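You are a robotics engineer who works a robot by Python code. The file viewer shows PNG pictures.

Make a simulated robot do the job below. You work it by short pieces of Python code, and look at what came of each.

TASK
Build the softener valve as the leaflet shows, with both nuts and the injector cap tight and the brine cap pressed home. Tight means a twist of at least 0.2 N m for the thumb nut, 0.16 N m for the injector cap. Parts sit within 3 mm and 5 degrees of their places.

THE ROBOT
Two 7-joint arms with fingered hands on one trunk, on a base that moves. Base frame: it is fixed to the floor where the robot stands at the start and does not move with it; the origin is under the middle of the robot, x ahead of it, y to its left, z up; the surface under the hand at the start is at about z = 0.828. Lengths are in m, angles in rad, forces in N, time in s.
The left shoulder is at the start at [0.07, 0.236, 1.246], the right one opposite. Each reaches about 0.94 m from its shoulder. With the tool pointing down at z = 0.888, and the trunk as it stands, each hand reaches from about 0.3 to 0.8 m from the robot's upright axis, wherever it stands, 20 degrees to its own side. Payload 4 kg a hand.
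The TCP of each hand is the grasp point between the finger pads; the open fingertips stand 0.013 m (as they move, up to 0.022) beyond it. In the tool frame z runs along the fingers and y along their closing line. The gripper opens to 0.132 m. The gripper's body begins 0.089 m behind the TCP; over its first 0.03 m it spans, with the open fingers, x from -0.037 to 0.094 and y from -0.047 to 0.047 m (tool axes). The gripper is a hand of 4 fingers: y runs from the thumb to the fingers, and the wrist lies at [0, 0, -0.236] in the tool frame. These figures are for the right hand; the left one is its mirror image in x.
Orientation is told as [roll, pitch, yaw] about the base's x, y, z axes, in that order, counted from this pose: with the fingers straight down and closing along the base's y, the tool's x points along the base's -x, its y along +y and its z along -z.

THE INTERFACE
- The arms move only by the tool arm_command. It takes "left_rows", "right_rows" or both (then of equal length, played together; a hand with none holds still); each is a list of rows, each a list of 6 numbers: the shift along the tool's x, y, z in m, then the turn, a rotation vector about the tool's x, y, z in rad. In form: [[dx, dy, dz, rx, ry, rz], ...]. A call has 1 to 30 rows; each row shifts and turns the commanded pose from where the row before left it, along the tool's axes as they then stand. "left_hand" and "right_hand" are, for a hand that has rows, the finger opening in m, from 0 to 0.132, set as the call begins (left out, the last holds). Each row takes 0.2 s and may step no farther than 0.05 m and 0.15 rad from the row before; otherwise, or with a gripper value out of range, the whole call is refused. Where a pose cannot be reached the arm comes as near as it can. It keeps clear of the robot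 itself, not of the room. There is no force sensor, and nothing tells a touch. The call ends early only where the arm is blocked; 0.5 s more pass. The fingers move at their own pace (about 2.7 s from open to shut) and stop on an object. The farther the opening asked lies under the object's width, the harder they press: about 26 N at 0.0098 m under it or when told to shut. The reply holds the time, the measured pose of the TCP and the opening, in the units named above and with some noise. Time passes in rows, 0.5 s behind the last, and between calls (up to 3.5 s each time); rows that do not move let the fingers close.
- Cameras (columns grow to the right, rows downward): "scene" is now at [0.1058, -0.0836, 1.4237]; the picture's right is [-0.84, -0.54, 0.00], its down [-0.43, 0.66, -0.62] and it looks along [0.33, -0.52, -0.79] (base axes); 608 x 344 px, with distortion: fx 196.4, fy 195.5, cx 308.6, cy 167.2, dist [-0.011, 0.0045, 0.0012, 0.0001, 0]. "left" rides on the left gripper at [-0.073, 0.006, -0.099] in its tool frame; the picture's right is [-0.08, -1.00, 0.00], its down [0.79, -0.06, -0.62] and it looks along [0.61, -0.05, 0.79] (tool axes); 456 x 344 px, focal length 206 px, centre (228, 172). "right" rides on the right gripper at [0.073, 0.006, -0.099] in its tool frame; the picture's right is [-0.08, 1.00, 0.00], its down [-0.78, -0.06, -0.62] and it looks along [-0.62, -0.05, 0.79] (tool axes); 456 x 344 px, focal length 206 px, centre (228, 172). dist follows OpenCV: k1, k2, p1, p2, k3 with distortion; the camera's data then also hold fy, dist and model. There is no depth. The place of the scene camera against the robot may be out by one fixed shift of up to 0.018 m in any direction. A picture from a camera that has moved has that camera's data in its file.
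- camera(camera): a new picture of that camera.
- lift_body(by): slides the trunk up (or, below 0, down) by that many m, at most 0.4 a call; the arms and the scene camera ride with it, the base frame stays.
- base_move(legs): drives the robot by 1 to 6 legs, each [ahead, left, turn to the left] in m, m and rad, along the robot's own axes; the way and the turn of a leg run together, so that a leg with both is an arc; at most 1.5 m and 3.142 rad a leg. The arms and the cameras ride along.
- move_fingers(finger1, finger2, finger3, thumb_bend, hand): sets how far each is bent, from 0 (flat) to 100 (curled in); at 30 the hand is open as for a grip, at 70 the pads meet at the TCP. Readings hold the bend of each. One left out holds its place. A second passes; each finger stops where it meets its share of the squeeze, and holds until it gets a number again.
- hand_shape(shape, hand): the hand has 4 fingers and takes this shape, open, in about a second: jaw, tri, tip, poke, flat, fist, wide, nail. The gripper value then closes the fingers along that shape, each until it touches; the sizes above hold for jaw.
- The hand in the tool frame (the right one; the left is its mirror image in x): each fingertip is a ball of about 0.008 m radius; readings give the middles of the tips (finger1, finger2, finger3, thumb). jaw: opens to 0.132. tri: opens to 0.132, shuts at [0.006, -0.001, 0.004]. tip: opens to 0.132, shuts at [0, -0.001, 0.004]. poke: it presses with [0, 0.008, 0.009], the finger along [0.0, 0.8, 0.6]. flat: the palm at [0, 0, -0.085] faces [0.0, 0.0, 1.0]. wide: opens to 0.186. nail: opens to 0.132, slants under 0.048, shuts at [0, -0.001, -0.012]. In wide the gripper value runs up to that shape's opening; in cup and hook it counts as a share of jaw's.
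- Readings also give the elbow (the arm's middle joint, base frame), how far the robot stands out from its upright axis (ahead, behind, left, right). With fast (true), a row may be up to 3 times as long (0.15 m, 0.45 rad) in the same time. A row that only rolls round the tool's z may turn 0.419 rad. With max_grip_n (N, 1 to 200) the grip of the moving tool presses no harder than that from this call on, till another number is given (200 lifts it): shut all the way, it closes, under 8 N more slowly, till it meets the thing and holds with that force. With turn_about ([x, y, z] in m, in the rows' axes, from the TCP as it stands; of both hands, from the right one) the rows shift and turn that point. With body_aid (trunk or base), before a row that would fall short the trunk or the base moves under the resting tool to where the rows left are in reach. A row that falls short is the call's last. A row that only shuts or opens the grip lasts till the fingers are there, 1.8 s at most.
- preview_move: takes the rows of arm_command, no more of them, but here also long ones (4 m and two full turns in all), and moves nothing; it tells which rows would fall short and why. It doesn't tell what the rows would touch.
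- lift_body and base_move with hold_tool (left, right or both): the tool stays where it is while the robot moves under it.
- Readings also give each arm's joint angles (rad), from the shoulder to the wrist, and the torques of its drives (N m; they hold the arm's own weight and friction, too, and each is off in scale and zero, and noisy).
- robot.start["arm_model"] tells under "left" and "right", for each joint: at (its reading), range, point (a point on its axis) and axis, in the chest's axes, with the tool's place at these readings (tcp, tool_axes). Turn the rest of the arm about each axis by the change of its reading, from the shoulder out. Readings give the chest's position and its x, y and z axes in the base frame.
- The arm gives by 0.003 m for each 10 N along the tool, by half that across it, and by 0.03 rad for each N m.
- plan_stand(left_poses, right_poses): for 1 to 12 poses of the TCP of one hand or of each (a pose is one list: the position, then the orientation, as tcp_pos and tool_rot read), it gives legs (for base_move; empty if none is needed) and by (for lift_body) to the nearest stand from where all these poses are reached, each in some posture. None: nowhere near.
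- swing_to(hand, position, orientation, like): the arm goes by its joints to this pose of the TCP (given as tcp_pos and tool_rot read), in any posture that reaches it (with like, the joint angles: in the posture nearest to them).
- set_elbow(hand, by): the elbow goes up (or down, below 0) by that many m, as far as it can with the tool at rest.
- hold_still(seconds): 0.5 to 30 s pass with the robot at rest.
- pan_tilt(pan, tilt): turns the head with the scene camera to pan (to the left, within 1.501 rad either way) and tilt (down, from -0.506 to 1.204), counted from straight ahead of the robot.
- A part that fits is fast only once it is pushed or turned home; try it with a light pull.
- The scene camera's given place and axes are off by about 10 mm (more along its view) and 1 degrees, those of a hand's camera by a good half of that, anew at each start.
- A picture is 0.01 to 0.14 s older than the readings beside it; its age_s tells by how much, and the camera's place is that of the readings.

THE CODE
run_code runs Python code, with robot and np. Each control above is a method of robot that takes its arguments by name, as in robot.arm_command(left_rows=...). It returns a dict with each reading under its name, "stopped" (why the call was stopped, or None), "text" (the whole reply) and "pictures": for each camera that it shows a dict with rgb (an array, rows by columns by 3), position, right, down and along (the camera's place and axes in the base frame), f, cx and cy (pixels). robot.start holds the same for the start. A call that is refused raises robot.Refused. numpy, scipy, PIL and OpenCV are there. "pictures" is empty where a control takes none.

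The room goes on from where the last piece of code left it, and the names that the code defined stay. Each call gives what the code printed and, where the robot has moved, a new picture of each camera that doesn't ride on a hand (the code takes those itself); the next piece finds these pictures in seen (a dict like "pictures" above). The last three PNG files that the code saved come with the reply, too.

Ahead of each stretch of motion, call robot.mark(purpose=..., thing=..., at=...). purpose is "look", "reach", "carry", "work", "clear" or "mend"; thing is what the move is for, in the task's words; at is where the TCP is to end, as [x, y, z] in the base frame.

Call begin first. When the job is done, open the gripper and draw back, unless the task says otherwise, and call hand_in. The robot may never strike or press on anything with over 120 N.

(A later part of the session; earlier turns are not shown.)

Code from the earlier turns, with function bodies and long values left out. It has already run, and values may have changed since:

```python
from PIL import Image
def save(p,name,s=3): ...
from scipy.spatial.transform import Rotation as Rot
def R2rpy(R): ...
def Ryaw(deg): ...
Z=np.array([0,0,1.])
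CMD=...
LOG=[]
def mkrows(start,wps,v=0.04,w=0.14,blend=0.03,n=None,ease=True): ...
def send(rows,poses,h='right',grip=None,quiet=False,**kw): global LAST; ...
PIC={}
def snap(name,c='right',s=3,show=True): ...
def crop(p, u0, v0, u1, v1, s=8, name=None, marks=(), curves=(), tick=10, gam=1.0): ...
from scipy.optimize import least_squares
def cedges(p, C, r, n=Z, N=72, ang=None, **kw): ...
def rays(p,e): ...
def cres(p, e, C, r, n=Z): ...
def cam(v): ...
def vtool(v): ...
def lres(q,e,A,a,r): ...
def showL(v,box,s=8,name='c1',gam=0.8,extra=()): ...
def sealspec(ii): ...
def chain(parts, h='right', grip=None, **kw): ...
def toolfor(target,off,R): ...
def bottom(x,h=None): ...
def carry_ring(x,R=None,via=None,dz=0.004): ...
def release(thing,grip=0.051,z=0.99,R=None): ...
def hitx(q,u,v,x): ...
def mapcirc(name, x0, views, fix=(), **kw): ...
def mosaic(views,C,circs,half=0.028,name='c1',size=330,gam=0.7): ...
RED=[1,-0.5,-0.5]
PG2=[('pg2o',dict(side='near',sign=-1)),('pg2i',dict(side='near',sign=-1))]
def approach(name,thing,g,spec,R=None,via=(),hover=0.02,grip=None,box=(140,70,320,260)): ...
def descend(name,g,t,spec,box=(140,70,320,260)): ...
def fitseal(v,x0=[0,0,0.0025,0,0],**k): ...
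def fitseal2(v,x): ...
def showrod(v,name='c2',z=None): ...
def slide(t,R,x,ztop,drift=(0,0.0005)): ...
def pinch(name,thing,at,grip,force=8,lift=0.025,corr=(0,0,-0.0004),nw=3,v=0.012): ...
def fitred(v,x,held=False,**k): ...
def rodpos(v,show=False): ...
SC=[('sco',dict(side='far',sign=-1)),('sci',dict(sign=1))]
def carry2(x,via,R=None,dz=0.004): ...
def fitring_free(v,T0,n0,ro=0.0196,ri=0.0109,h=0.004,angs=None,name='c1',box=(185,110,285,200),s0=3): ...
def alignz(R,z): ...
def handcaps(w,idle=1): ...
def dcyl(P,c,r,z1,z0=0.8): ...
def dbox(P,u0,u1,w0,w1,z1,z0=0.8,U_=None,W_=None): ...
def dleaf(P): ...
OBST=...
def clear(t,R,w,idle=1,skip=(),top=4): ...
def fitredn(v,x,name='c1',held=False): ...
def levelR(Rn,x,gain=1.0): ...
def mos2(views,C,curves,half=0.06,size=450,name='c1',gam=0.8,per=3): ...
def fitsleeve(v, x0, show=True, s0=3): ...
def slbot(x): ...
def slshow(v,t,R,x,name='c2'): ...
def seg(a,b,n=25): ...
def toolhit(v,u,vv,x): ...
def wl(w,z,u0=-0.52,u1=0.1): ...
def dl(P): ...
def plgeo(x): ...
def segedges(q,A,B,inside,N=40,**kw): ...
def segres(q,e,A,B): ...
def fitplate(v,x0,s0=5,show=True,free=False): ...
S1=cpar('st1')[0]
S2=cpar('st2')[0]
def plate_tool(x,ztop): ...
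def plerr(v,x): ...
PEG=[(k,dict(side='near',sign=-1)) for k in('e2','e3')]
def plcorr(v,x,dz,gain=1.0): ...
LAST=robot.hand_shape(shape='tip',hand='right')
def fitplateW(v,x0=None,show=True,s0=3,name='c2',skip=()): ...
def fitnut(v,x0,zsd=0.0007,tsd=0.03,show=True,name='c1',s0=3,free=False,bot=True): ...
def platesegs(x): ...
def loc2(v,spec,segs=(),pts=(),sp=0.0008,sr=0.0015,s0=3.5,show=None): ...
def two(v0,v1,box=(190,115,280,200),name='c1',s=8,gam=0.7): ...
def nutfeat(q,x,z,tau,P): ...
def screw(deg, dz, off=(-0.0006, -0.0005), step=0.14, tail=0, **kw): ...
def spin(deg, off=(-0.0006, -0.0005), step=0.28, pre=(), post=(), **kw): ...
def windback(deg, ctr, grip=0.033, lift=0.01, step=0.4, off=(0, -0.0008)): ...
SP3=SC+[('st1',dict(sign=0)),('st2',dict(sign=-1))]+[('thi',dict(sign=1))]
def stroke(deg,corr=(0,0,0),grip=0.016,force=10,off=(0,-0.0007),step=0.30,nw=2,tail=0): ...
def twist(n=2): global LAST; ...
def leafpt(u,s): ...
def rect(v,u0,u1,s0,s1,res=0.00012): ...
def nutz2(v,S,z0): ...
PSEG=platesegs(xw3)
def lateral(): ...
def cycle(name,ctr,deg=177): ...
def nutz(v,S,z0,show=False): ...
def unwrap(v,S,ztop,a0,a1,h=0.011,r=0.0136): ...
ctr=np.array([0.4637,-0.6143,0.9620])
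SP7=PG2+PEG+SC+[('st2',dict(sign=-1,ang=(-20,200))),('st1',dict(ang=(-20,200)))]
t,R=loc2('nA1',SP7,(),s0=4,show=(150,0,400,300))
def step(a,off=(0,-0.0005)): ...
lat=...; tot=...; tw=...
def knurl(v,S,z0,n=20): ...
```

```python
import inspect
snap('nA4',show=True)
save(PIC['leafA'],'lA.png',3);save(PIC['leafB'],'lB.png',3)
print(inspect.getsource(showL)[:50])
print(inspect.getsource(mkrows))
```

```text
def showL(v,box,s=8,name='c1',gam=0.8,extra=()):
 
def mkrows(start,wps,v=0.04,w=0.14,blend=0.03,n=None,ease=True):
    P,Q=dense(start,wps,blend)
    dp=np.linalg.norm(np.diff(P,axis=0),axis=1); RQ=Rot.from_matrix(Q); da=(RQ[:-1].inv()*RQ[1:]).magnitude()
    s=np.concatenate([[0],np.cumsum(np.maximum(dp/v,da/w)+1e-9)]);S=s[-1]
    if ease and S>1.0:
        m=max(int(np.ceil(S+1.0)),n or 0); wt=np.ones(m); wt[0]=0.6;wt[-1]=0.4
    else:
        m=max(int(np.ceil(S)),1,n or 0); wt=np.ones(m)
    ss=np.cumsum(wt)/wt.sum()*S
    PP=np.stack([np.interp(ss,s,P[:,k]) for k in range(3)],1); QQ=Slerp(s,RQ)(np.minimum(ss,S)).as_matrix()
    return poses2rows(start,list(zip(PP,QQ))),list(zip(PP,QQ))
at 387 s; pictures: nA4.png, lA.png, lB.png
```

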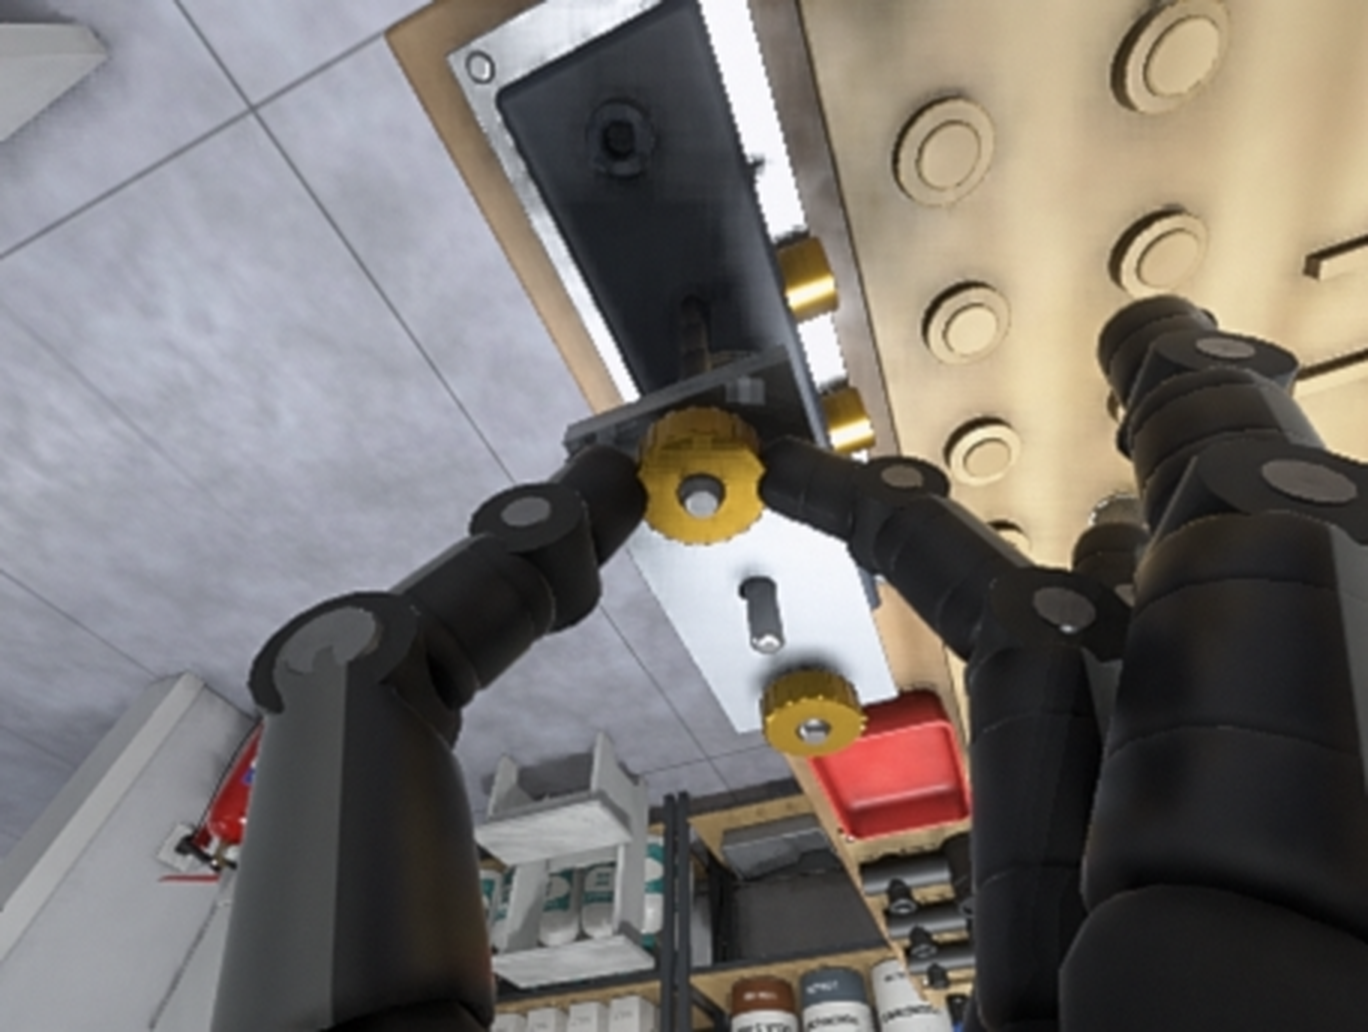

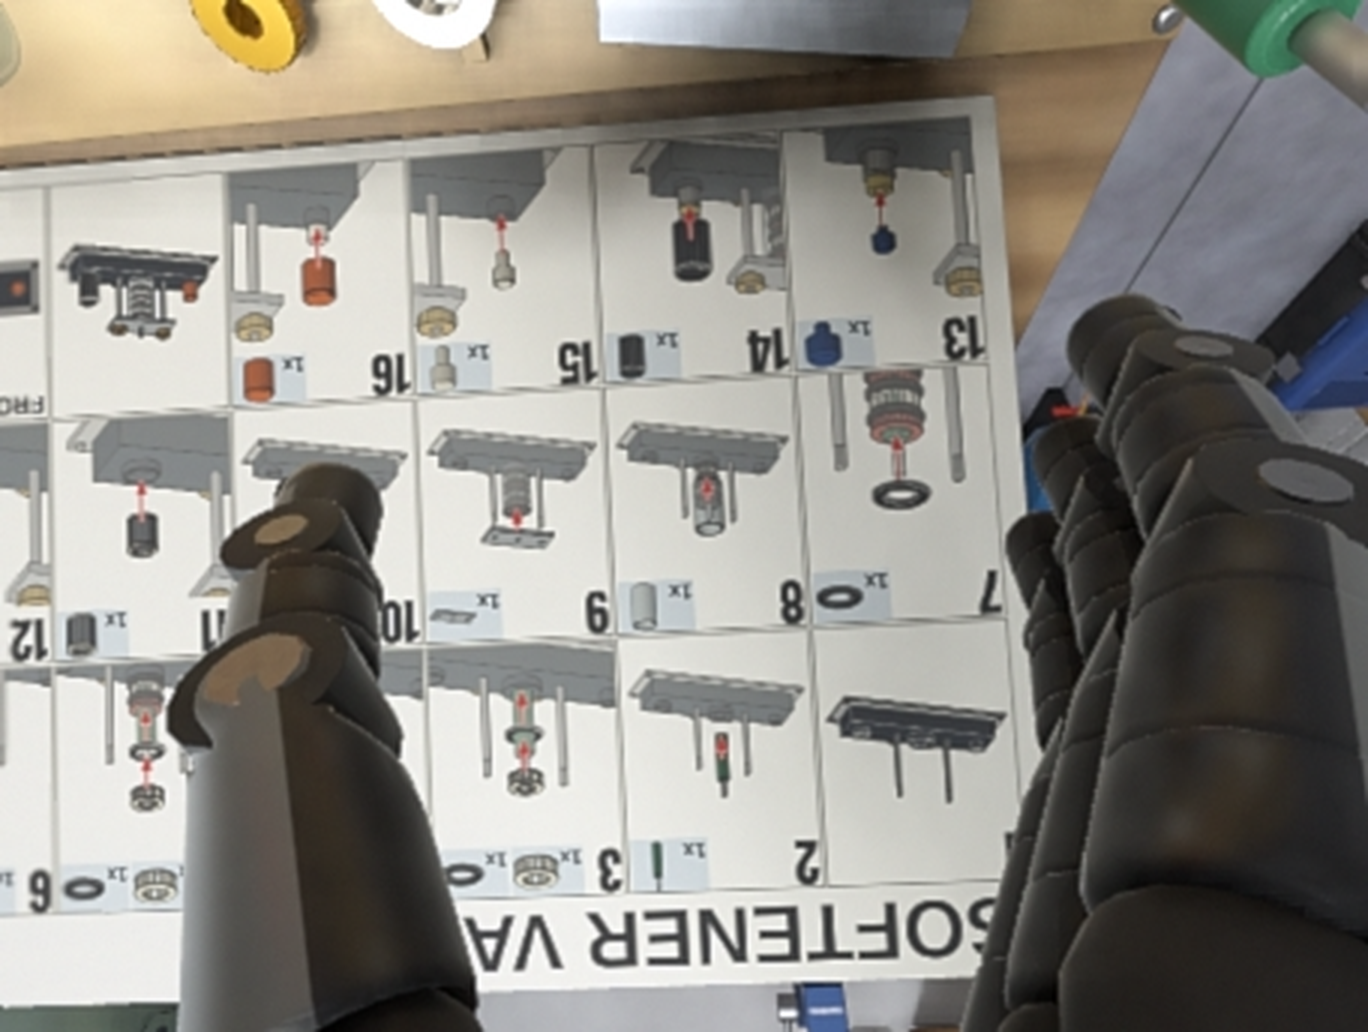

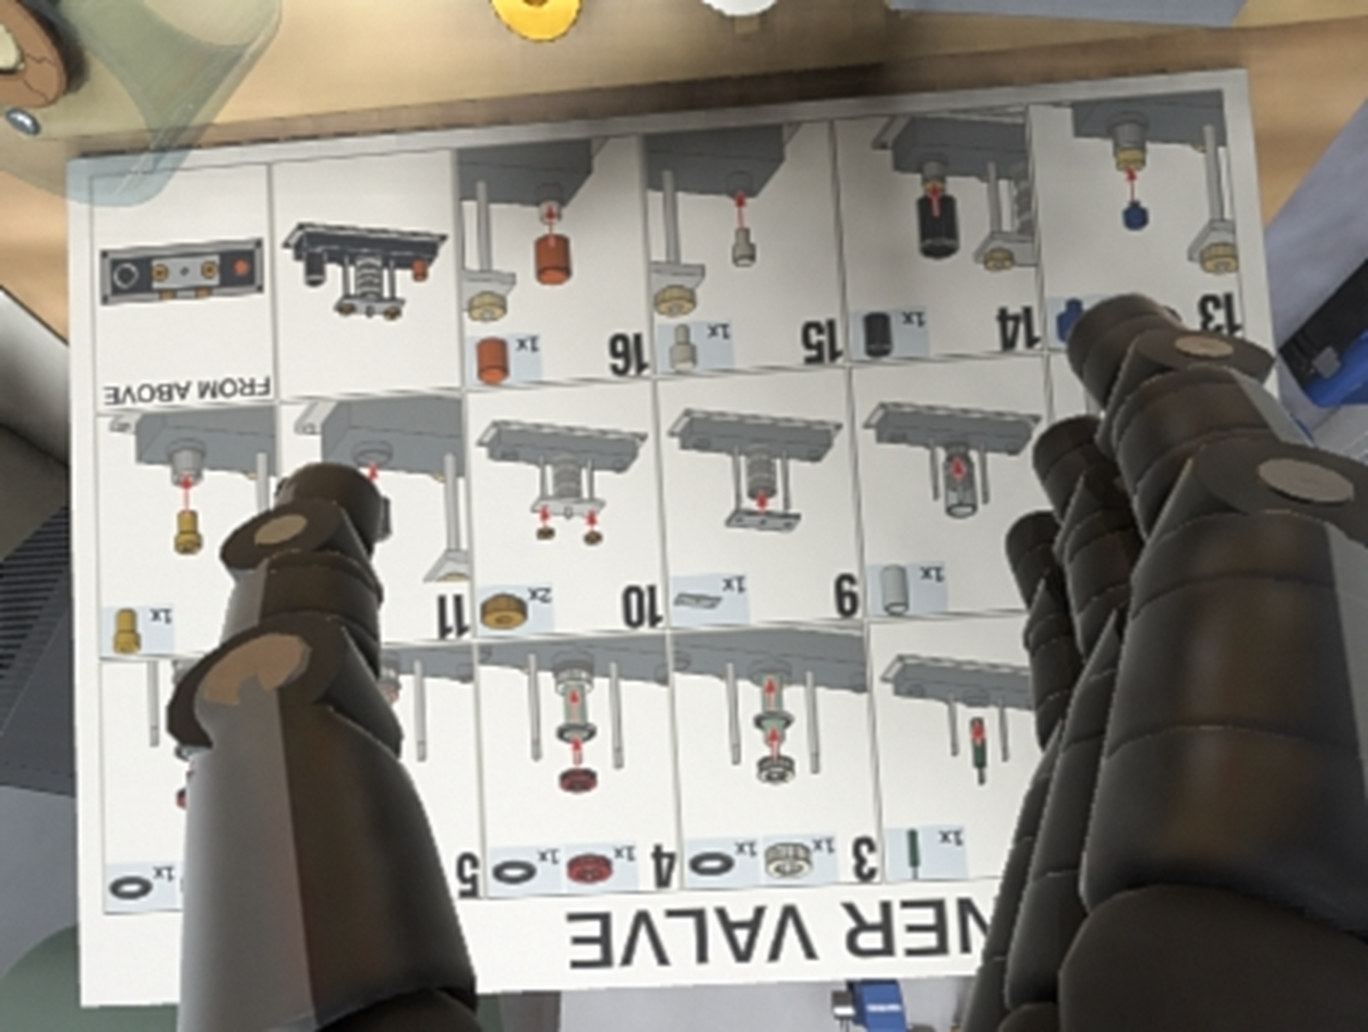

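```python
rowsL=[]
prevq=None
for h,p,R,r in LOG:
    q7=r['right_joint angles'][6];tau=r['right_joint torques'][6]
    yaw=np.degrees(R2rpy(R)[2])
    rowsL.append((r['t'],q7,tau,r['right_grip_width'],p[2],yaw))
A_=np.array(rowsL)
dq=np.r_[0,np.diff(A_[:,1])]
pre=A_[:,0]<290
print('pre-nut: dq>0.05',A_[pre&(dq>0.05),2].mean(),A_[pre&(dq>0.05),2].std(),(pre&(dq>0.05)).sum())
print('pre-nut: dq<-0.05',A_[pre&(dq<-0.05),2].mean(),A_[pre&(dq<-0.05),2].std(),(pre&(dq<-0.05)).sum())
print('pre-nut: still',A_[pre&(abs(dq)<0.05),2].mean(),A_[pre&(abs(dq)<0.05),2].std())
for r,d in list(zip(A_,dq))[-75:]: print(np.round(r,3),round(d,2))
```

```text
pre-nut: dq>0.05 -0.07906250000000001 0.0715611353581677 32
pre-nut: dq<-0.05 -0.09821428571428571 0.03873477317683976 28
pre-nut: still -0.10800000000000001 0.035600963068835256
[252.2    -2.218  -0.08    0.04    0.84  140.   ] -0.01
[254.2    -2.203  -0.11    0.024   0.87  140.   ] 0.02
[ 256.5     -2.925   -0.09     0.024    0.987 -165.   ] -0.72
[ 257.5     -2.916   -0.16     0.024    0.973 -165.   ] 0.01
[ 258.4     -2.911   -0.09     0.024    0.964 -165.   ] 0.0
[261.4    -0.18   -0.09    0.024   0.964  18.   ] 2.73
[ 265.2     -2.929   -0.04     0.035    0.964 -165.   ] -2.75
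[268.6    -0.182   0.02    0.024   0.964  18.   ] 2.75
[ 272.4     -2.943   -0.07     0.034    0.963 -165.   ] -2.76
[275.9    -0.187  -0.1     0.022   0.964  18.   ] 2.76
[ 279.8     -2.944   -0.07     0.033    0.963 -165.   ] -2.76
[283.9    -0.202  -0.12    0.023   0.963  18.   ] 2.74
[ 287.7     -2.967   -0.04     0.034    0.962 -165.   ] -2.76
[291.     -1.138  -0.1     0.022   0.962  75.   ] 1.83
[292.4    -0.202  -0.06    0.023   0.962  18.   ] 0.94
[ 296.5     -2.922   -0.02     0.035    0.961 -165.   ] -2.72
[299.2    -2.627  -0.08    0.024   0.961 175.   ] 0.3
[300.2    -2.302  -0.1     0.024   0.961 153.   ] 0.32
[301.3    -1.97   -0.15    0.024   0.961 131.   ] 0.33
[302.3    -1.63   -0.1     0.024   0.961 109.   ] 0.34
[303.6    -1.299  -0.13    0.024   0.961  87.   ] 0.33
[304.9    -0.956  -0.13    0.023   0.961  65.   ] 0.34
[306.2    -0.6    -0.08    0.023   0.961  43.   ] 0.36
[307.5    -0.234  -0.12    0.024   0.961  21.   ] 0.37
[308.8     0.086   1.49    0.022   0.961  -1.   ] 0.32
[310.4    -0.192  -0.09    0.022   0.961  18.   ] -0.28
[ 314.3     -2.936   -0.15     0.034    0.961 -165.   ] -2.74
[316.9    -2.646   0.03    0.024   0.96  175.   ] 0.29
[318.     -2.464  -0.01    0.024   0.96  163.   ] 0.18
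[319.1    -2.162   0.04    0.024   0.96  143.   ] 0.3
[320.2    -1.981   0.05    0.024   0.96  131.   ] 0.18
[321.     -1.813  -0.12    0.024   0.96  119.   ] 0.17
[322.1    -1.496  -0.01    0.024   0.96   99.   ] 0.32
[323.1    -1.182  -0.06    0.024   0.96   79.   ] 0.31
[324.2    -0.864  -0.1     0.024   0.96   59.   ] 0.32
[325.3    -0.529  -0.05    0.024   0.96   39.   ] 0.34
[326.9    -0.237  -0.06    0.024   0.96   20.   ] 0.29
[ 330.7     -2.955   -0.04     0.034    0.96  -165.   ] -2.72
[333.4    -2.663   0.      0.024   0.959 175.   ] 0.29
[334.7    -2.334   0.03    0.024   0.959 153.   ] 0.33
[335.9    -1.998  -0.01    0.024   0.959 131.   ] 0.34
[337.1    -1.667  -0.02    0.024   0.959 109.   ] 0.33
[338.4    -1.316   0.      0.024   0.959  87.   ] 0.35
[339.8    -0.96    0.      0.024   0.959  65.   ] 0.36
[341.     -0.604  -0.03    0.024   0.959  43.   ] 0.36
[342.2    -0.255  -0.04    0.024   0.959  21.   ] 0.35
[ 346.8     -2.964   -0.07     0.035    0.964 -165.   ] -2.71
[349.4    -2.623  -0.1     0.023   0.963 171.   ] 0.34
[350.7    -2.241  -0.1     0.024   0.963 146.   ] 0.38
[351.9    -1.859  -0.13    0.023   0.963 121.   ] 0.38
[353.2    -1.475  -0.05    0.023   0.963  96.   ] 0.38
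[354.4    -1.073   0.01    0.023   0.963  71.   ] 0.4
[355.5    -0.67   -0.06    0.023   0.963  46.   ] 0.4
[356.8    -0.248   0.02    0.023   0.963  21.   ] 0.42
[ 361.2     -2.915   -0.07     0.034    0.964 -165.   ] -2.67
[ 363.9     -2.698   -0.14     0.023    0.964 -180.   ] 0.22
[365.2    -2.372  -0.01    0.023   0.964 158.   ] 0.33
[366.5    -2.053   0.08    0.023   0.964 136.   ] 0.32
[367.6    -1.871  -0.06    0.022   0.964 124.   ] 0.18
[368.7    -1.532  -0.01    0.022   0.964 102.   ] 0.34
[369.9    -1.187   0.12    0.022   0.964  80.   ] 0.34
[371.4    -0.998  -0.02    0.022   0.964  68.   ] 0.19
[372.4    -0.651   0.01    0.022   0.964  46.   ] 0.35
[373.5    -0.297   0.03    0.022   0.964  24.   ] 0.35
[377.9    -1.532  -0.15    0.034   0.962 102.   ] -1.24
[380.5    -1.456  -0.09    0.023   0.962  97.   ] 0.08
[381.1    -1.377   0.06    0.023   0.962  92.   ] 0.08
[381.6    -1.3     0.13    0.023   0.962  87.   ] 0.08
[382.1    -1.227   0.16    0.023   0.962  82.   ] 0.07
[382.5    -1.148   0.14    0.023   0.962  77.   ] 0.08
[383.3    -1.066   0.23    0.023   0.962  72.   ] 0.08
[383.9    -0.981   0.06    0.023   0.962  67.   ] 0.09
[384.4    -0.909   0.18    0.023   0.962  62.   ] 0.07
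[385.1    -0.824   0.25    0.023   0.962  57.   ] 0.09
[386.1    -0.749   0.12    0.023   0.962  52.   ] 0.07
at 387 s; pictures: none, as the robot has not moved
```

```python
robot.mark(purpose='work',thing='thumb nut',at=[0.464,-0.614,0.962])
loc2('nA4',SP7,PSEG[:2],s0=4);print(knurl('nA4',S1,0.9612))
for i in range(4):
    tw,side=step(5)
    snap('nA%d'%(5+i),show=False);loc2('nA%d'%(5+i),SP7,PSEG[:2],s0=4);print('knurl',knurl('nA%d'%(5+i),S1,0.9612))
    if side>2.0: break
twist(3)
two('nA4','nA8',box=(195,120,275,200))
```

```text
nA4 DV [ 0.2 -0.5  0.2  1.6 -0.3  0.4] tool [ 0.4646 -0.613   0.9627] [ 0.24 -0.16 52.91] vs cmd mm [0.6 1.1 0.7] [('pg2o', 34, 0.1), ('pg2i', 34, 0.15), ('e2', 34, 0.1), ('e3', 33, 0.2), ('sco', 19, 0.9), ('sci', 13, 0.52), ('st2', 41, 0.2), ('st1', 43, 0.29)] [(29, 0.9), (30, 0.5)]
[(0.251, 0.8), (0.226, 2.1)]
twist 0.34 err tool mm [ 0.7 -1.1 -2.1] tau [12.88, 13.95, 7.14, -3.45, -1.11, 0.41, 0.23] w 0.0231
nA5 DV [-0.5  0.9  0.   2.7  2.   5.8] tool [ 0.4639 -0.613   0.963 ] [ 0.1   0.03 48.03] vs cmd mm [-0.1  1.1  1. ] [('pg2o', 34, 0.11), ('pg2i', 34, 0.25), ('e2', 34, 0.21), ('e3', 34, 0.1), ('sco', 17, 0.81), ('sci', 42, 0.61), ('st2', 41, 0.1), ('st1', 43, 0.21)] [(29, 0.8), (32, 0.75)]
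knurl [(0.262, 16.1), (0.211, 15.7)]
twist 0.36 err tool mm [ 0.5 -1.2 -2.1] tau [12.42, 14.44, 7.12, -4.37, -0.92, 0.35, 0.25] w 0.0231
nA6 DV [-0.7  0.2  0.7  0.1 -1.6  2.8] tool [ 0.4647 -0.6128  0.9628] [ 0.11 -0.37 43.15] vs cmd mm [0.6 1.2 0.8] [('pg2o', 34, 0.15), ('pg2i', 34, 0.21), ('e2', 34, 0.19), ('e3', 34, 0.11), ('st2', 41, 0.06), ('st1', 43, 0.23)] [(23, 0.93), (31, 0.62)]
knurl [(0.259, 11.7), (0.211, 12.1)]
twist 0.33 err tool mm [ 0.4 -1.3 -2. ] tau [12.67, 13.94, 7.14, -4.07, -0.83, 0.01, 0.22] w 0.0231
nA7 DV [-0.3 -0.9  0.2  2.3  1.6  5.3] tool [ 0.4641 -0.613   0.9633] [ 0.09 -0.09 38.03] vs cmd mm [0.  1.  1.3] [('pg2o', 34, 0.2), ('pg2i', 33, 0.21), ('e2', 33, 0.39), ('e3', 33, 0.19), ('sci', 29, 0.38), ('st2', 40, 0.21), ('st1', 43, 0.3)] [(18, 0.35), (32, 0.6)]
knurl [(0.231, 7.6), (0.155, 8.8)]
twist 0.06 err tool mm [ 3.5 -0.6 -0.7] tau [13.58, 14.9, 9.52, -3.45, 0.42, 0.53, -0.05] w 0.0228
nA8 DV [-0.2  1.1 -0.1 -4.   2.6  5.6] tool [ 0.4619 -0.6144  0.9622] [ 0.19  0.1  32.8 ] vs cmd mm [-2.2 -0.4  0.2] [('pg2o', 33, 0.19), ('pg2i', 34, 0.4), ('e2', 34, 0.1), ('e3', 34, 0.15), ('sco', 29, 0.21), ('sci', 45, 0.19), ('st2', 40, 0.2), ('st1', 43, 0.3)] [(13, 0.4), (34, 0.81)]
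knurl [(0.221, 8.9), (0.261, 8.9)]
twist [0.06 0.1  0.09 0.11] mean 0.089
at 390 s; pictures: scene, c1.png
```

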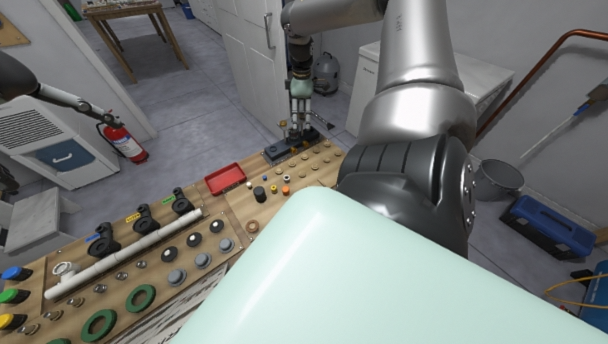

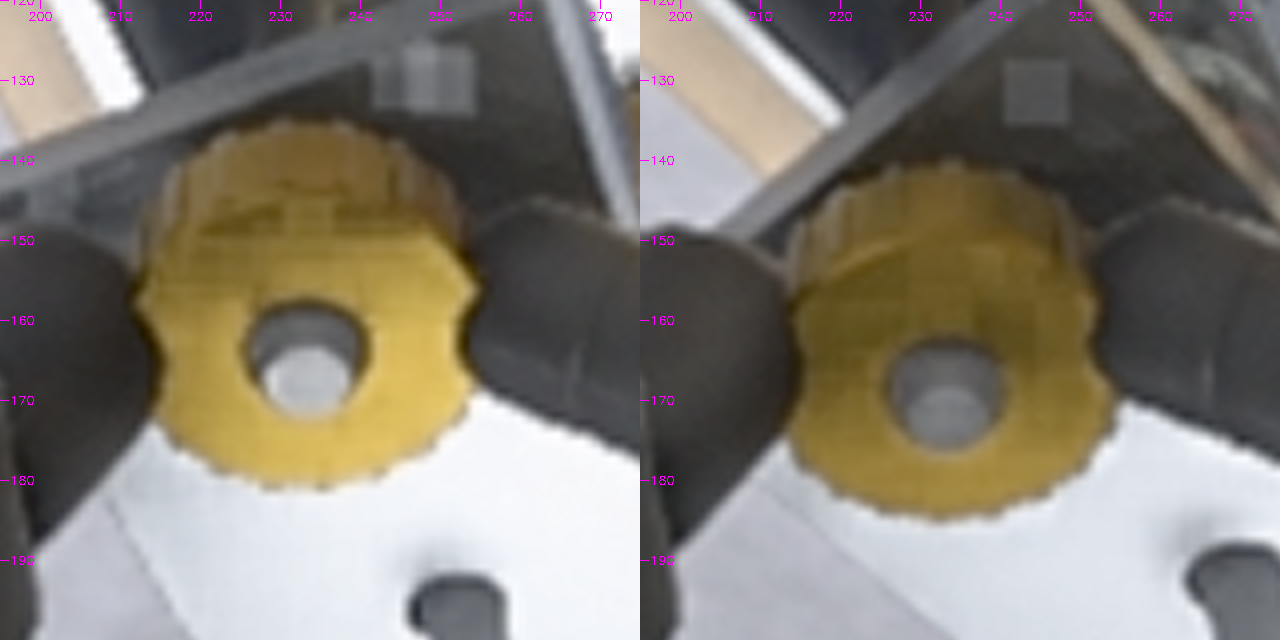

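```python
c=CMD['right'][0].copy()
ctrB=np.array([0.4920,-0.5342,0.9634])
robot.mark(purpose='reach',thing='thumb nut',at=[float(v) for v in ctrB])
wps=[(np.r_[c[:2],0.989],Ryaw(40)),(np.r_[ctrB[:2],0.989],Ryaw(124)),(np.r_[ctrB[:2],0.975],Ryaw(132)),(ctrB,Ryaw(132))]
rows,poses=mkrows(CMD['right'],wps,v=0.02,w=0.145,blend=0.012)
print(len(rows))
worst=[]
for p,R in poses: worst.append(clear(p,R,0.036,1,skip=('nutA','nutB'),top=1)[0])
print(worst)
print(OBST.keys())
```

```text
14
[(13.9, 'plate', 'f2'), (19.2, 'stud1', 'th'), (20.2, 'stud1', 'th'), (23.4, 'stud1', 'th'), (24.7, 'rod', 'f2'), (21.0, 'rod', 'th'), (20.9, 'rod', 'th'), (20.5, 'rod', 'f2'), (19.6, 'rod', 'f2'), (17.0, 'stud2', 'th'), (17.1, 'stud2', 'th'), (17.9, 'stud2', 'th'), (9.9, 'rod', 'f2'), (3.4, 'plate', 'f2')]
dict_keys(['tray', 'stem', 'nozzle', 'black', 'throat', 'screen', 'orange', 'nutB', 'nutA', 'brown', 'body', 'stud1', 'stud2', 'stack', 'leaflet', 'plate', 'rod', 'peg1', 'socket'])
at 390 s; pictures: none, as the robot has not moved
```

```python
wps=[(np.r_[c[:2],0.989],Ryaw(40)),(np.r_[ctrB[:2],0.989],Ryaw(122)),(np.r_[ctrB[:2],0.975],Ryaw(130)),(ctrB,Ryaw(130))]
chain([('wait',1),(wps,dict(v=0.02,w=0.145,blend=0.012))],grip=0.036,max_grip_n=14)
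snap('nB1',show=True);t,R=loc2('nB1',SP3,PSEG[:3],s0=4,show=None);print('stud in tool',np.round(R.T@(S2-t)*1e3,1))
x=nutz('nB1',S2,0.963);print(knurl('nB1',S2,0.963))
```

```text
t 395.1 stop None tcp [ 0.492  -0.5353  0.9664] rpy [ -0.2  -0.1 130.3] err mm [ 0.  -1.1  3. ] rot err [ 0.15 -0.09  0.29] w 0.0354
   q [-0.607, 2.255, 0.089, 1.628, -0.897, 0.506, -1.782] tau [13.83, 11.3, 6.32, -4.92, -0.01, 0.03, -0.15] elbow [0.2199, -0.5027, 1.4093] bend [5.0, 59.0, 1.0, 59.0]
nB1 DV [ 0.7  1.1 -0.4 -3.4 -0.2  0.4] tool [ 0.4926 -0.5331  0.9652] [ -0.05   0.11 130.3 ] vs cmd mm [0.6 1.1 1.8] [('sco', 34, 0.18), ('sci', 72, 0.22), ('st1', 58, 0.34), ('st2', 62, 0.23), ('thi', 72, 0.13)] [(32, 0.77), (34, 1.14), (23, 1.26)]
stud in tool [ 0.4 -0.6  0.1]
nB1 stud stands out mm 2.15 xy off [-0.2 -0.2] 28 25 42
[(0.054, 14.3), (0.083, 14.2)]
at 395 s; pictures: scene, nB1.png
```

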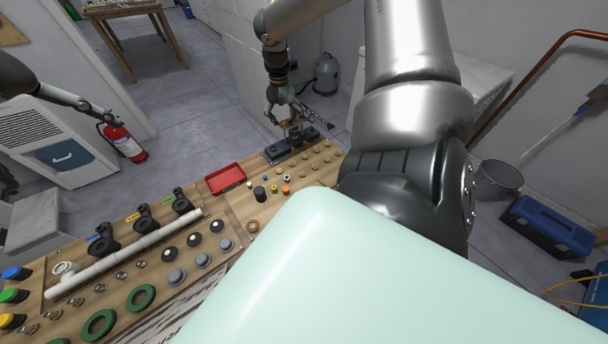

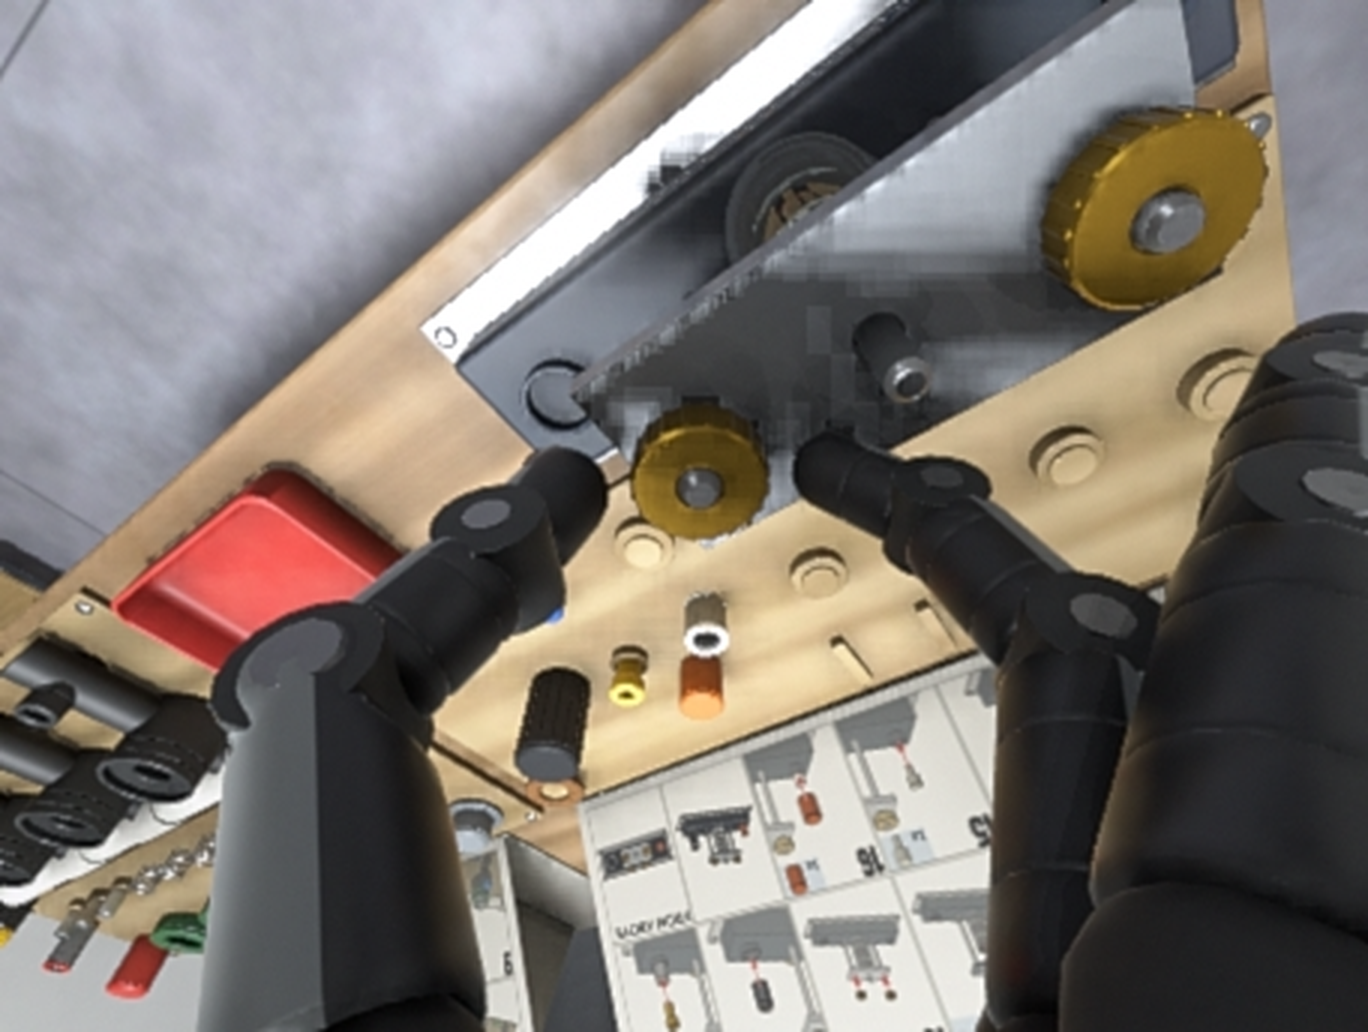

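```python
robot.mark(purpose='work',thing='thumb nut',at=[0.492,-0.534,0.963])
stroke(268,corr=(0,0,-0.0005),grip=0.019,force=13,step=0.30,nw=2)
print('lateral',lateral(),'twist',LAST['right_joint torques'][6]+0.109)
snap('nB2',show=True)
```

```text
t 400.6 stop None tcp [ 0.4935 -0.5354  0.9643] rpy [  -0.1    0.  -137.4] err mm [ 0.5 -1.1  1.4] rot err [0.08 0.08 0.6 ] w 0.0234
   q [-0.78, 2.039, 0.525, 1.552, -1.262, 0.332, 2.721] tau [16.09, 12.23, 9.51, -3.17, 0.08, 0.34, 0.12] elbow [0.2076, -0.5405, 1.3475] bend [16.0, 64.0, 19.0, 62.0]
lateral (np.float64(0.0012335857409748244), np.float64(0.3492849839314596)) twist 0.22899999999999998
at 401 s; pictures: scene, nB2.png
```

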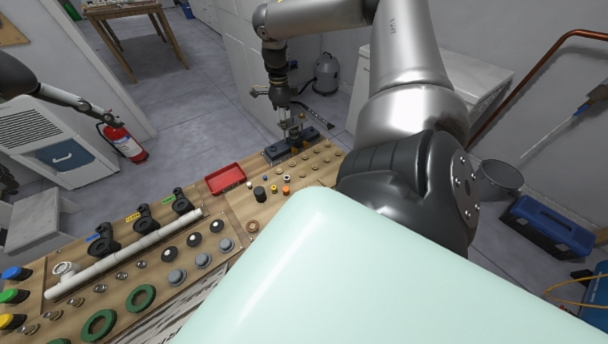

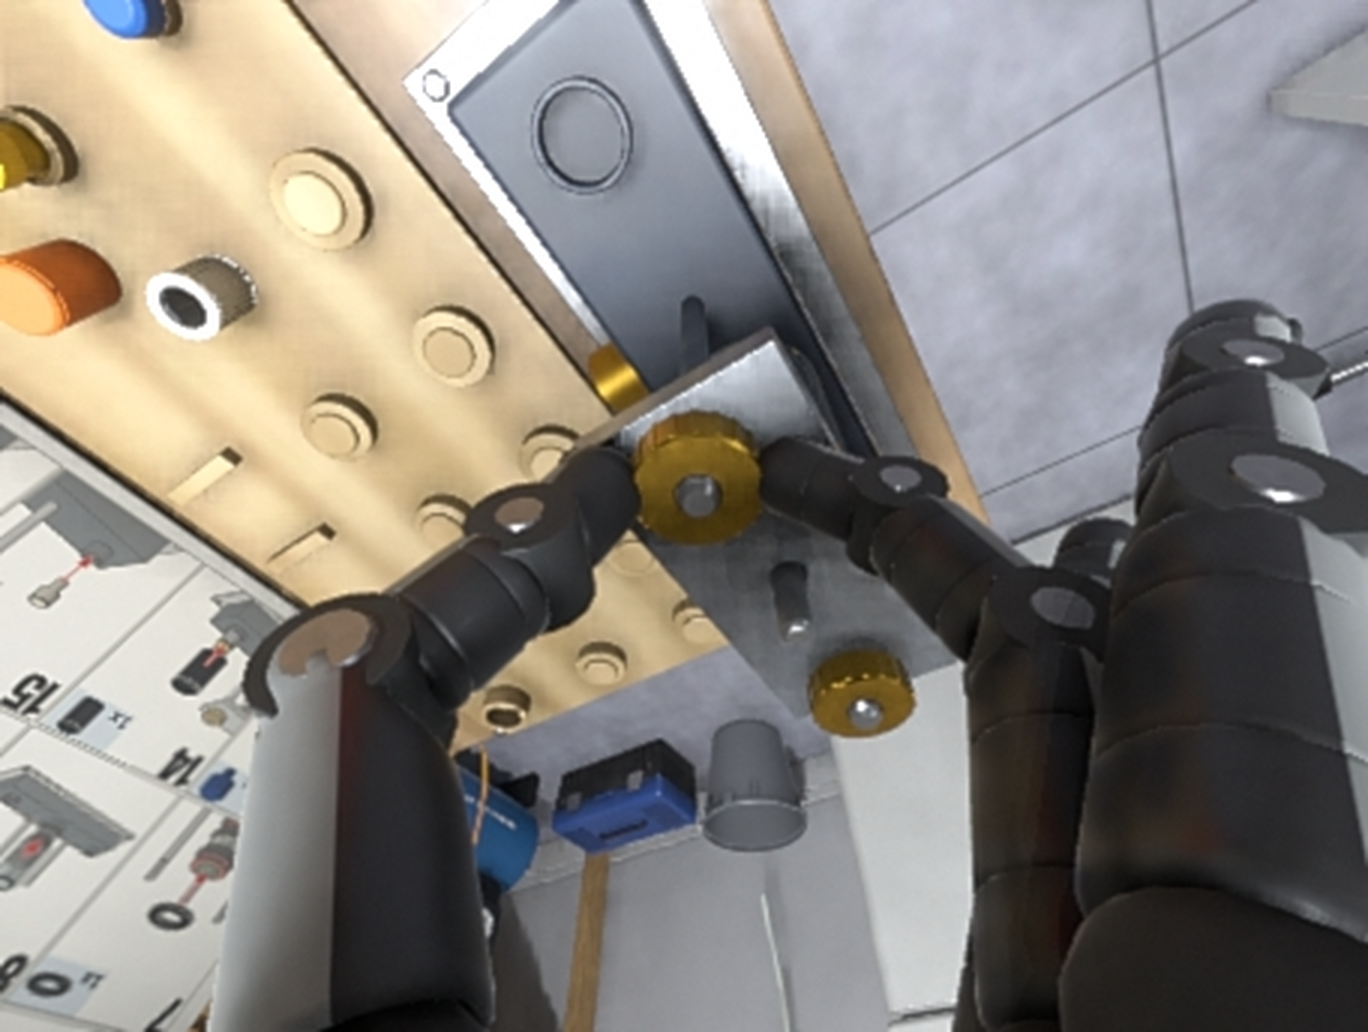

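```python
SP8=[('sco',{'side':'far','sign':-1}),('sci',{'sign':1}),('orT',{'side':'far','ch':RED,'sign':-1}),('st2',{}),('st1',{'sign':-1}),('pg2o',{'side':'near','sign':-1}),('pg2i',{'side':'near','sign':-1})]
t,R=loc2('nB2',SP8,PSEG[:3],s0=4,show=(0,0,330,260));print('stud in tool',np.round(R.T@(S2-t)*1e3,1))
x=nutz('nB2',S2,0.962);print(knurl('nB2',S2,0.962))
Image.fromarray(np.hstack([crop(PIC[v],200,125,265,190,7,gam=0.7) for v in('nB1','nB2','nA8')])).save('c2.png')
print([ (j['range']) for j in robot.start['arm_model']['right']['joints']] if 'joints' in robot.start['arm_model']['right'] else robot.start['arm_model']['right'])
```

```text
nB2 DV [-0.5  0.4 -0.9 -1.2  1.3 -1.5] tool [ 0.4934 -0.5336  0.9628] [  -0.24    0.05 -137.45] vs cmd mm [ 0.4  0.7 -0.1] [('sco', 33, 0.1), ('sci', 72, 0.1), ('orT', 12, 0.31), ('st2', 59, 0.47), ('st1', 46, 0.34), ('pg2o', 25, 0.2), ('pg2i', 34, 0.25)] [(32, 0.56), (17, 0.48), (40, 0.24)]
stud in tool [ 0.3 -0.5 -2.3]
nB2 stud stands out mm 3.69 xy off [-0.5 -0.3] 27 26 43
[(0.113, 13.1), (0.213, 5.4)]
{'at': [0.22061, 2.38447, -0.04503, 1.92911, -1.46293, 0.81699, 0.29112], 'range': [[-1.15192, 2.96706], [-0.40143, 2.56563], [-2.56563, 2.56563], [0.03491, 2.51327], [-1.46608, 1.46608], [-2.00713, 2.00713], [-3.00197, 3.00197]], 'point': [[0.0666, -0.1596, 0.0008], [0.0666, -0.2329, 0.001], [0.0499, -0.3043, 0.075], [0.0415, -0.4719, 0.2537], [0.3208, -0.4336, 0.257], [0.3375, -0.4886, 0.2036], [0.3377, -0.4888, 0.1486]], 'axis': [[0.0, -1.0, 0.0021], [-0.9752, -0.0005, -0.2215], [-0.161, -0.6853, 0.7103], [-0.108, 0.7275, 0.6775], [0.1932, -0.6531, 0.7322], [0.9579, 0.2871, 0.0033], [0.0045, -0.0033, -1.0]], 'slides': [False, False, False, False, False, False, False], 'tcp': [0.3385, -0.4894, -0.0328], 'tool_axes': [[-1.0, 0.0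, -0.0045], [0.0, 1.0, -0.0033], [0.0045, -0.0033, -1.0]]}
at 401 s; pictures: c1.png, c2.png
```

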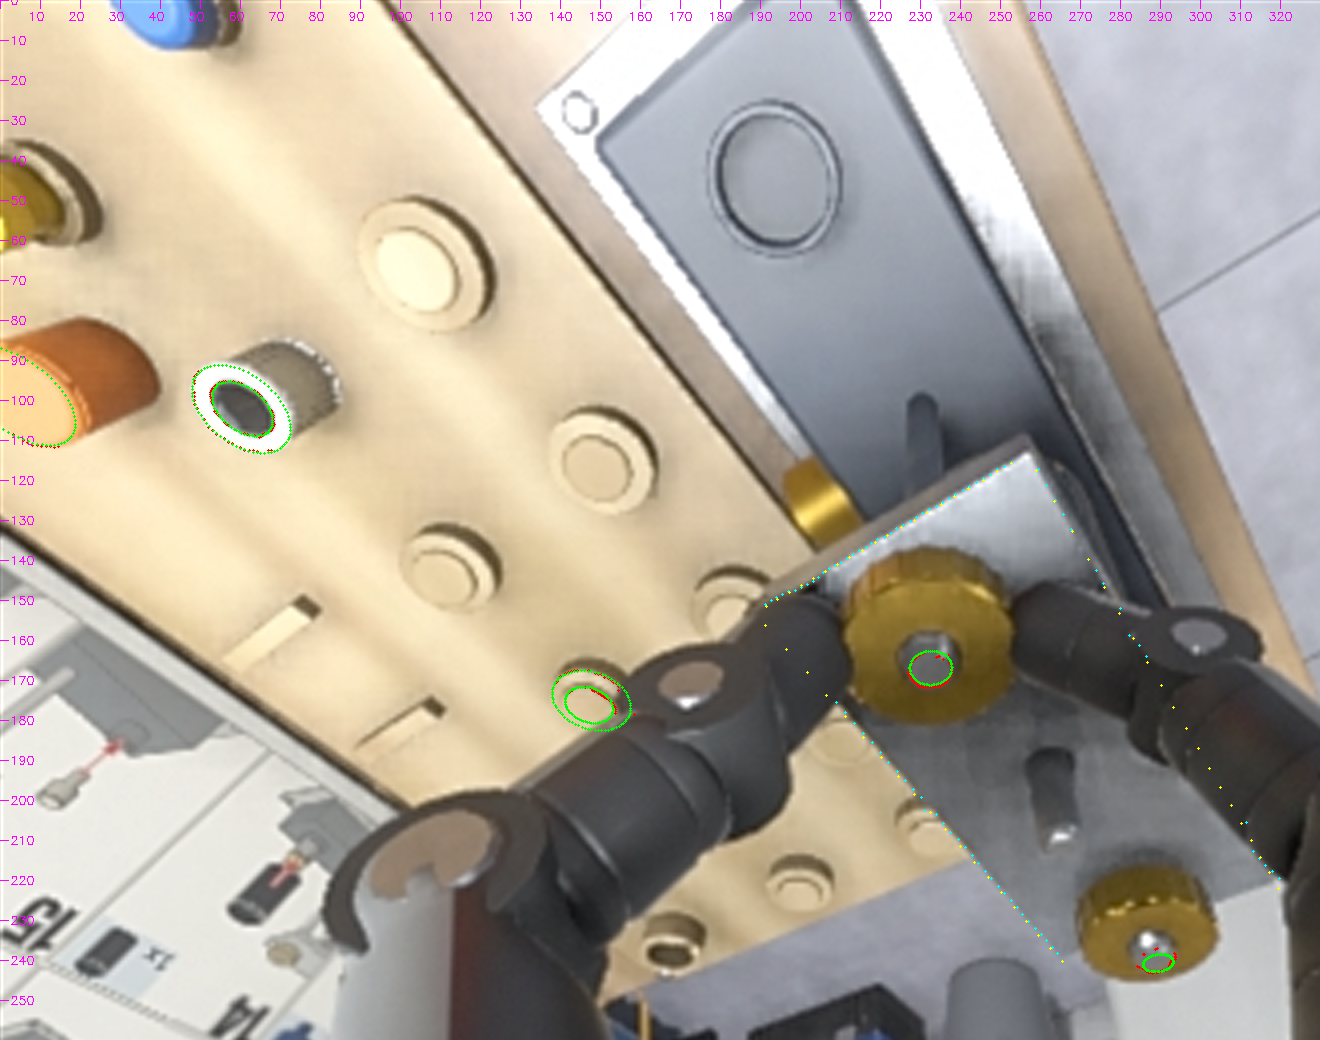

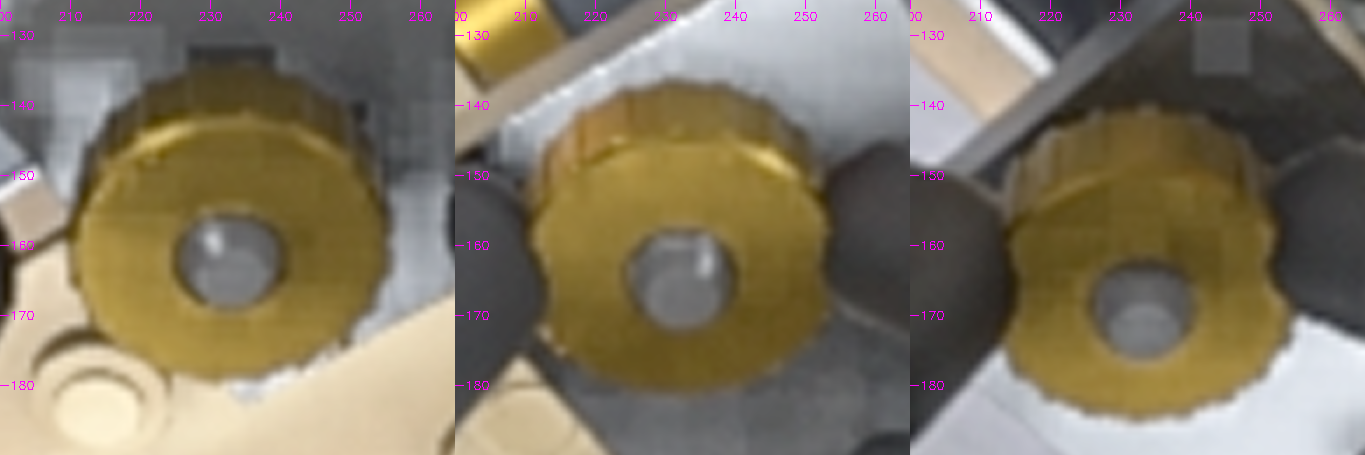

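```python
nutz('nA8',S1,0.961);nutz('nA4',S1,0.961)
def grip_firm(corr=(0,0,0),grip=0.014,force=24,nw=1):
    p,R=CMD['right'];p=p+np.array(corr)
    rows=[[float(v) for v in R.T@np.array(corr)]+[0.,0.,0.]]+[[0.]*6]*nw
    return send(rows,[(p,R)]*len(rows),grip=grip,max_grip_n=force)
grip_firm(corr=(0,0,0.0005),nw=0)
for i in range(2):
    tw,side=step(5)
    v='nB%d'%(3+i);snap(v,show=False);loc2(v,SP8,PSEG[:3],s0=4);print('knurl',knurl(v,S2,0.9614))
    if side>2.0: break
```

```text
nA8 stud stands out mm 5.57 xy off [0.6 0.5] 29 24 31
nA4 stud stands out mm 3.81 xy off [-0.4 -0.3] 28 26 43
t 401.2 stop None tcp [ 0.4934 -0.5354  0.9642] rpy [  -0.1    0.  -137.3] err mm [ 0.4 -1.1  0.8] rot err [0.08 0.08 0.72] w 0.0231
   q [-0.778, 2.035, 0.524, 1.555, -1.262, 0.328, 2.721] tau [15.9, 11.39, 9.46, -3.29, -0.26, 0.16, 0.09] elbow [0.2088, -0.5387, 1.3477] bend [16.0, 65.0, 17.0, 62.0]
twist 0.13 err tool mm [-0.5  1.1 -0.8] tau [16.02, 11.64, 9.52, -3.1, -0.43, 0.07, 0.02] w 0.0229
nB3 DV [ 0.5  1.2 -1.3 -3.4  8.7 18.5] tool [ 0.4935 -0.5338  0.9629] [  -0.32   -0.27 -141.32] vs cmd mm [ 0.5  0.5 -0.5] [('sco', 33, 0.18), ('sci', 72, 0.2), ('orT', 26, 0.3), ('st2', 62, 0.45), ('st1', 63, 0.75), ('pg2o', 17, 0.21), ('pg2i', 21, 0.52)] [(31, 0.16), (17, 0.45), (37, 0.12)]
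knurl [(0.192, 1.3), (0.17, 6.4)]
twist 0.22 err tool mm [-0.3  1.1 -0.8] tau [15.18, 12.19, 10.1, -3.21, 0.05, 0.34, 0.11] w 0.0229
nB4 DV [ 0.4  0.5 -1.1 -2.5  4.1  2.6] tool [ 0.4934 -0.5335  0.9632] [  -0.2    -0.16 -147.44] vs cmd mm [ 0.5  0.8 -0.2] [('sco', 33, 0.1), ('sci', 72, 0.2), ('orT', 35, 0.29), ('st2', 57, 0.7), ('st1', 56, 0.47), ('pg2o', 16, 1.02), ('pg2i', 22, 0.55)] [(33, 0.28), (17, 0.38), (32, 0.2)]
knurl [(0.078, 12.8), (0.184, 13.1)]
at 402 s; pictures: scene
```

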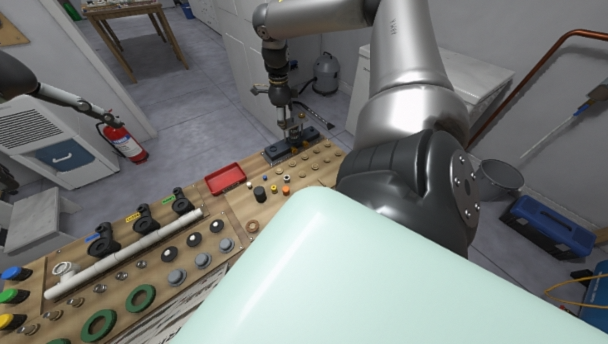

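```python
p,R=CMD['right'];o=np.array([0,-0.0007,0]);A=p+R@o
deg=98;n=5;wt=np.ones(n+1);wt[0]=0.5;wt[-1]=0.5;wt*=np.radians(deg)/wt.sum()
rows=[[0.,0.,-0.0006,0.,0.,0.]];A=A+Z*0.0006;poses=[(A-R@o,R)]
for a,b in zip(wt,np.cumsum(wt)):
    Ri=R@Rot.from_rotvec([0,0,-b]).as_matrix();poses.append((A-Ri@o,Ri));rows.append([0.,0.,0.,0.,0.,float(-a)])
print([clear(p_,R_,0.032,1,skip=('nutA','nutB','stud2'),top=1) for p_,R_ in poses])
send(rows,poses,grip=0.032,turn_about=[float(v) for v in o])
snap('nB5',show=True);t,R=loc2('nB5',[('st2',{}),('st1',{'sign':-1}),('sco',{'side':'far','sign':-1}),('sci',{'sign':1})],PSEG[:3],s0=4);print('stud in tool',np.round(R.T@(S2-t)*1e3,1))
nutz('nB5',S2,0.9614);print(knurl('nB5',S2,0.9614))
```

```text
[[(4.0, 'plate', 'f2')], [(4.0, 'plate', 'f2')], [(4.0, 'plate', 'f2')], [(4.0, 'plate', 'f2')], [(4.0, 'plate', 'f2')], [(4.0, 'plate', 'th')], [(4.0, 'plate', 'th')]]
t 405.1 stop None tcp [ 0.4929 -0.5336  0.968 ] rpy [  0.1   0.3 -49.6] err mm [-0.2 -0.3  4. ] rot err [0.3  0.18 0.38] w 0.0311
   q [-0.667, 2.147, 0.279, 1.592, -1.086, 0.436, 1.269] tau [13.83, 11.63, 7.71, -4.11, -0.13, 0.14, 0.01] elbow [0.2157, -0.5224, 1.381] bend [7.0, 61.0, 2.0, 61.0]
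nB5 DV [ 2.3 -0.8 -1.8  1.2  0.4  1.7] tool [ 0.4954 -0.5342  0.9641] [  0.19   0.37 -49.5 ] vs cmd mm [ 2.3 -0.9  0.1] [('st2', 44, 0.51), ('st1', 14, 0.14)] [(38, 0.48), (24, 0.69), (24, 0.16)]
stud in tool [ 2.3 -0.9 -1. ]
nB5 stud stands out mm 3.33 xy off [ 0.2 -1. ] 26 10 24
[(0.374, 16.0), (0.166, 9.9)]
at 405 s; pictures: scene, nB5.png
```

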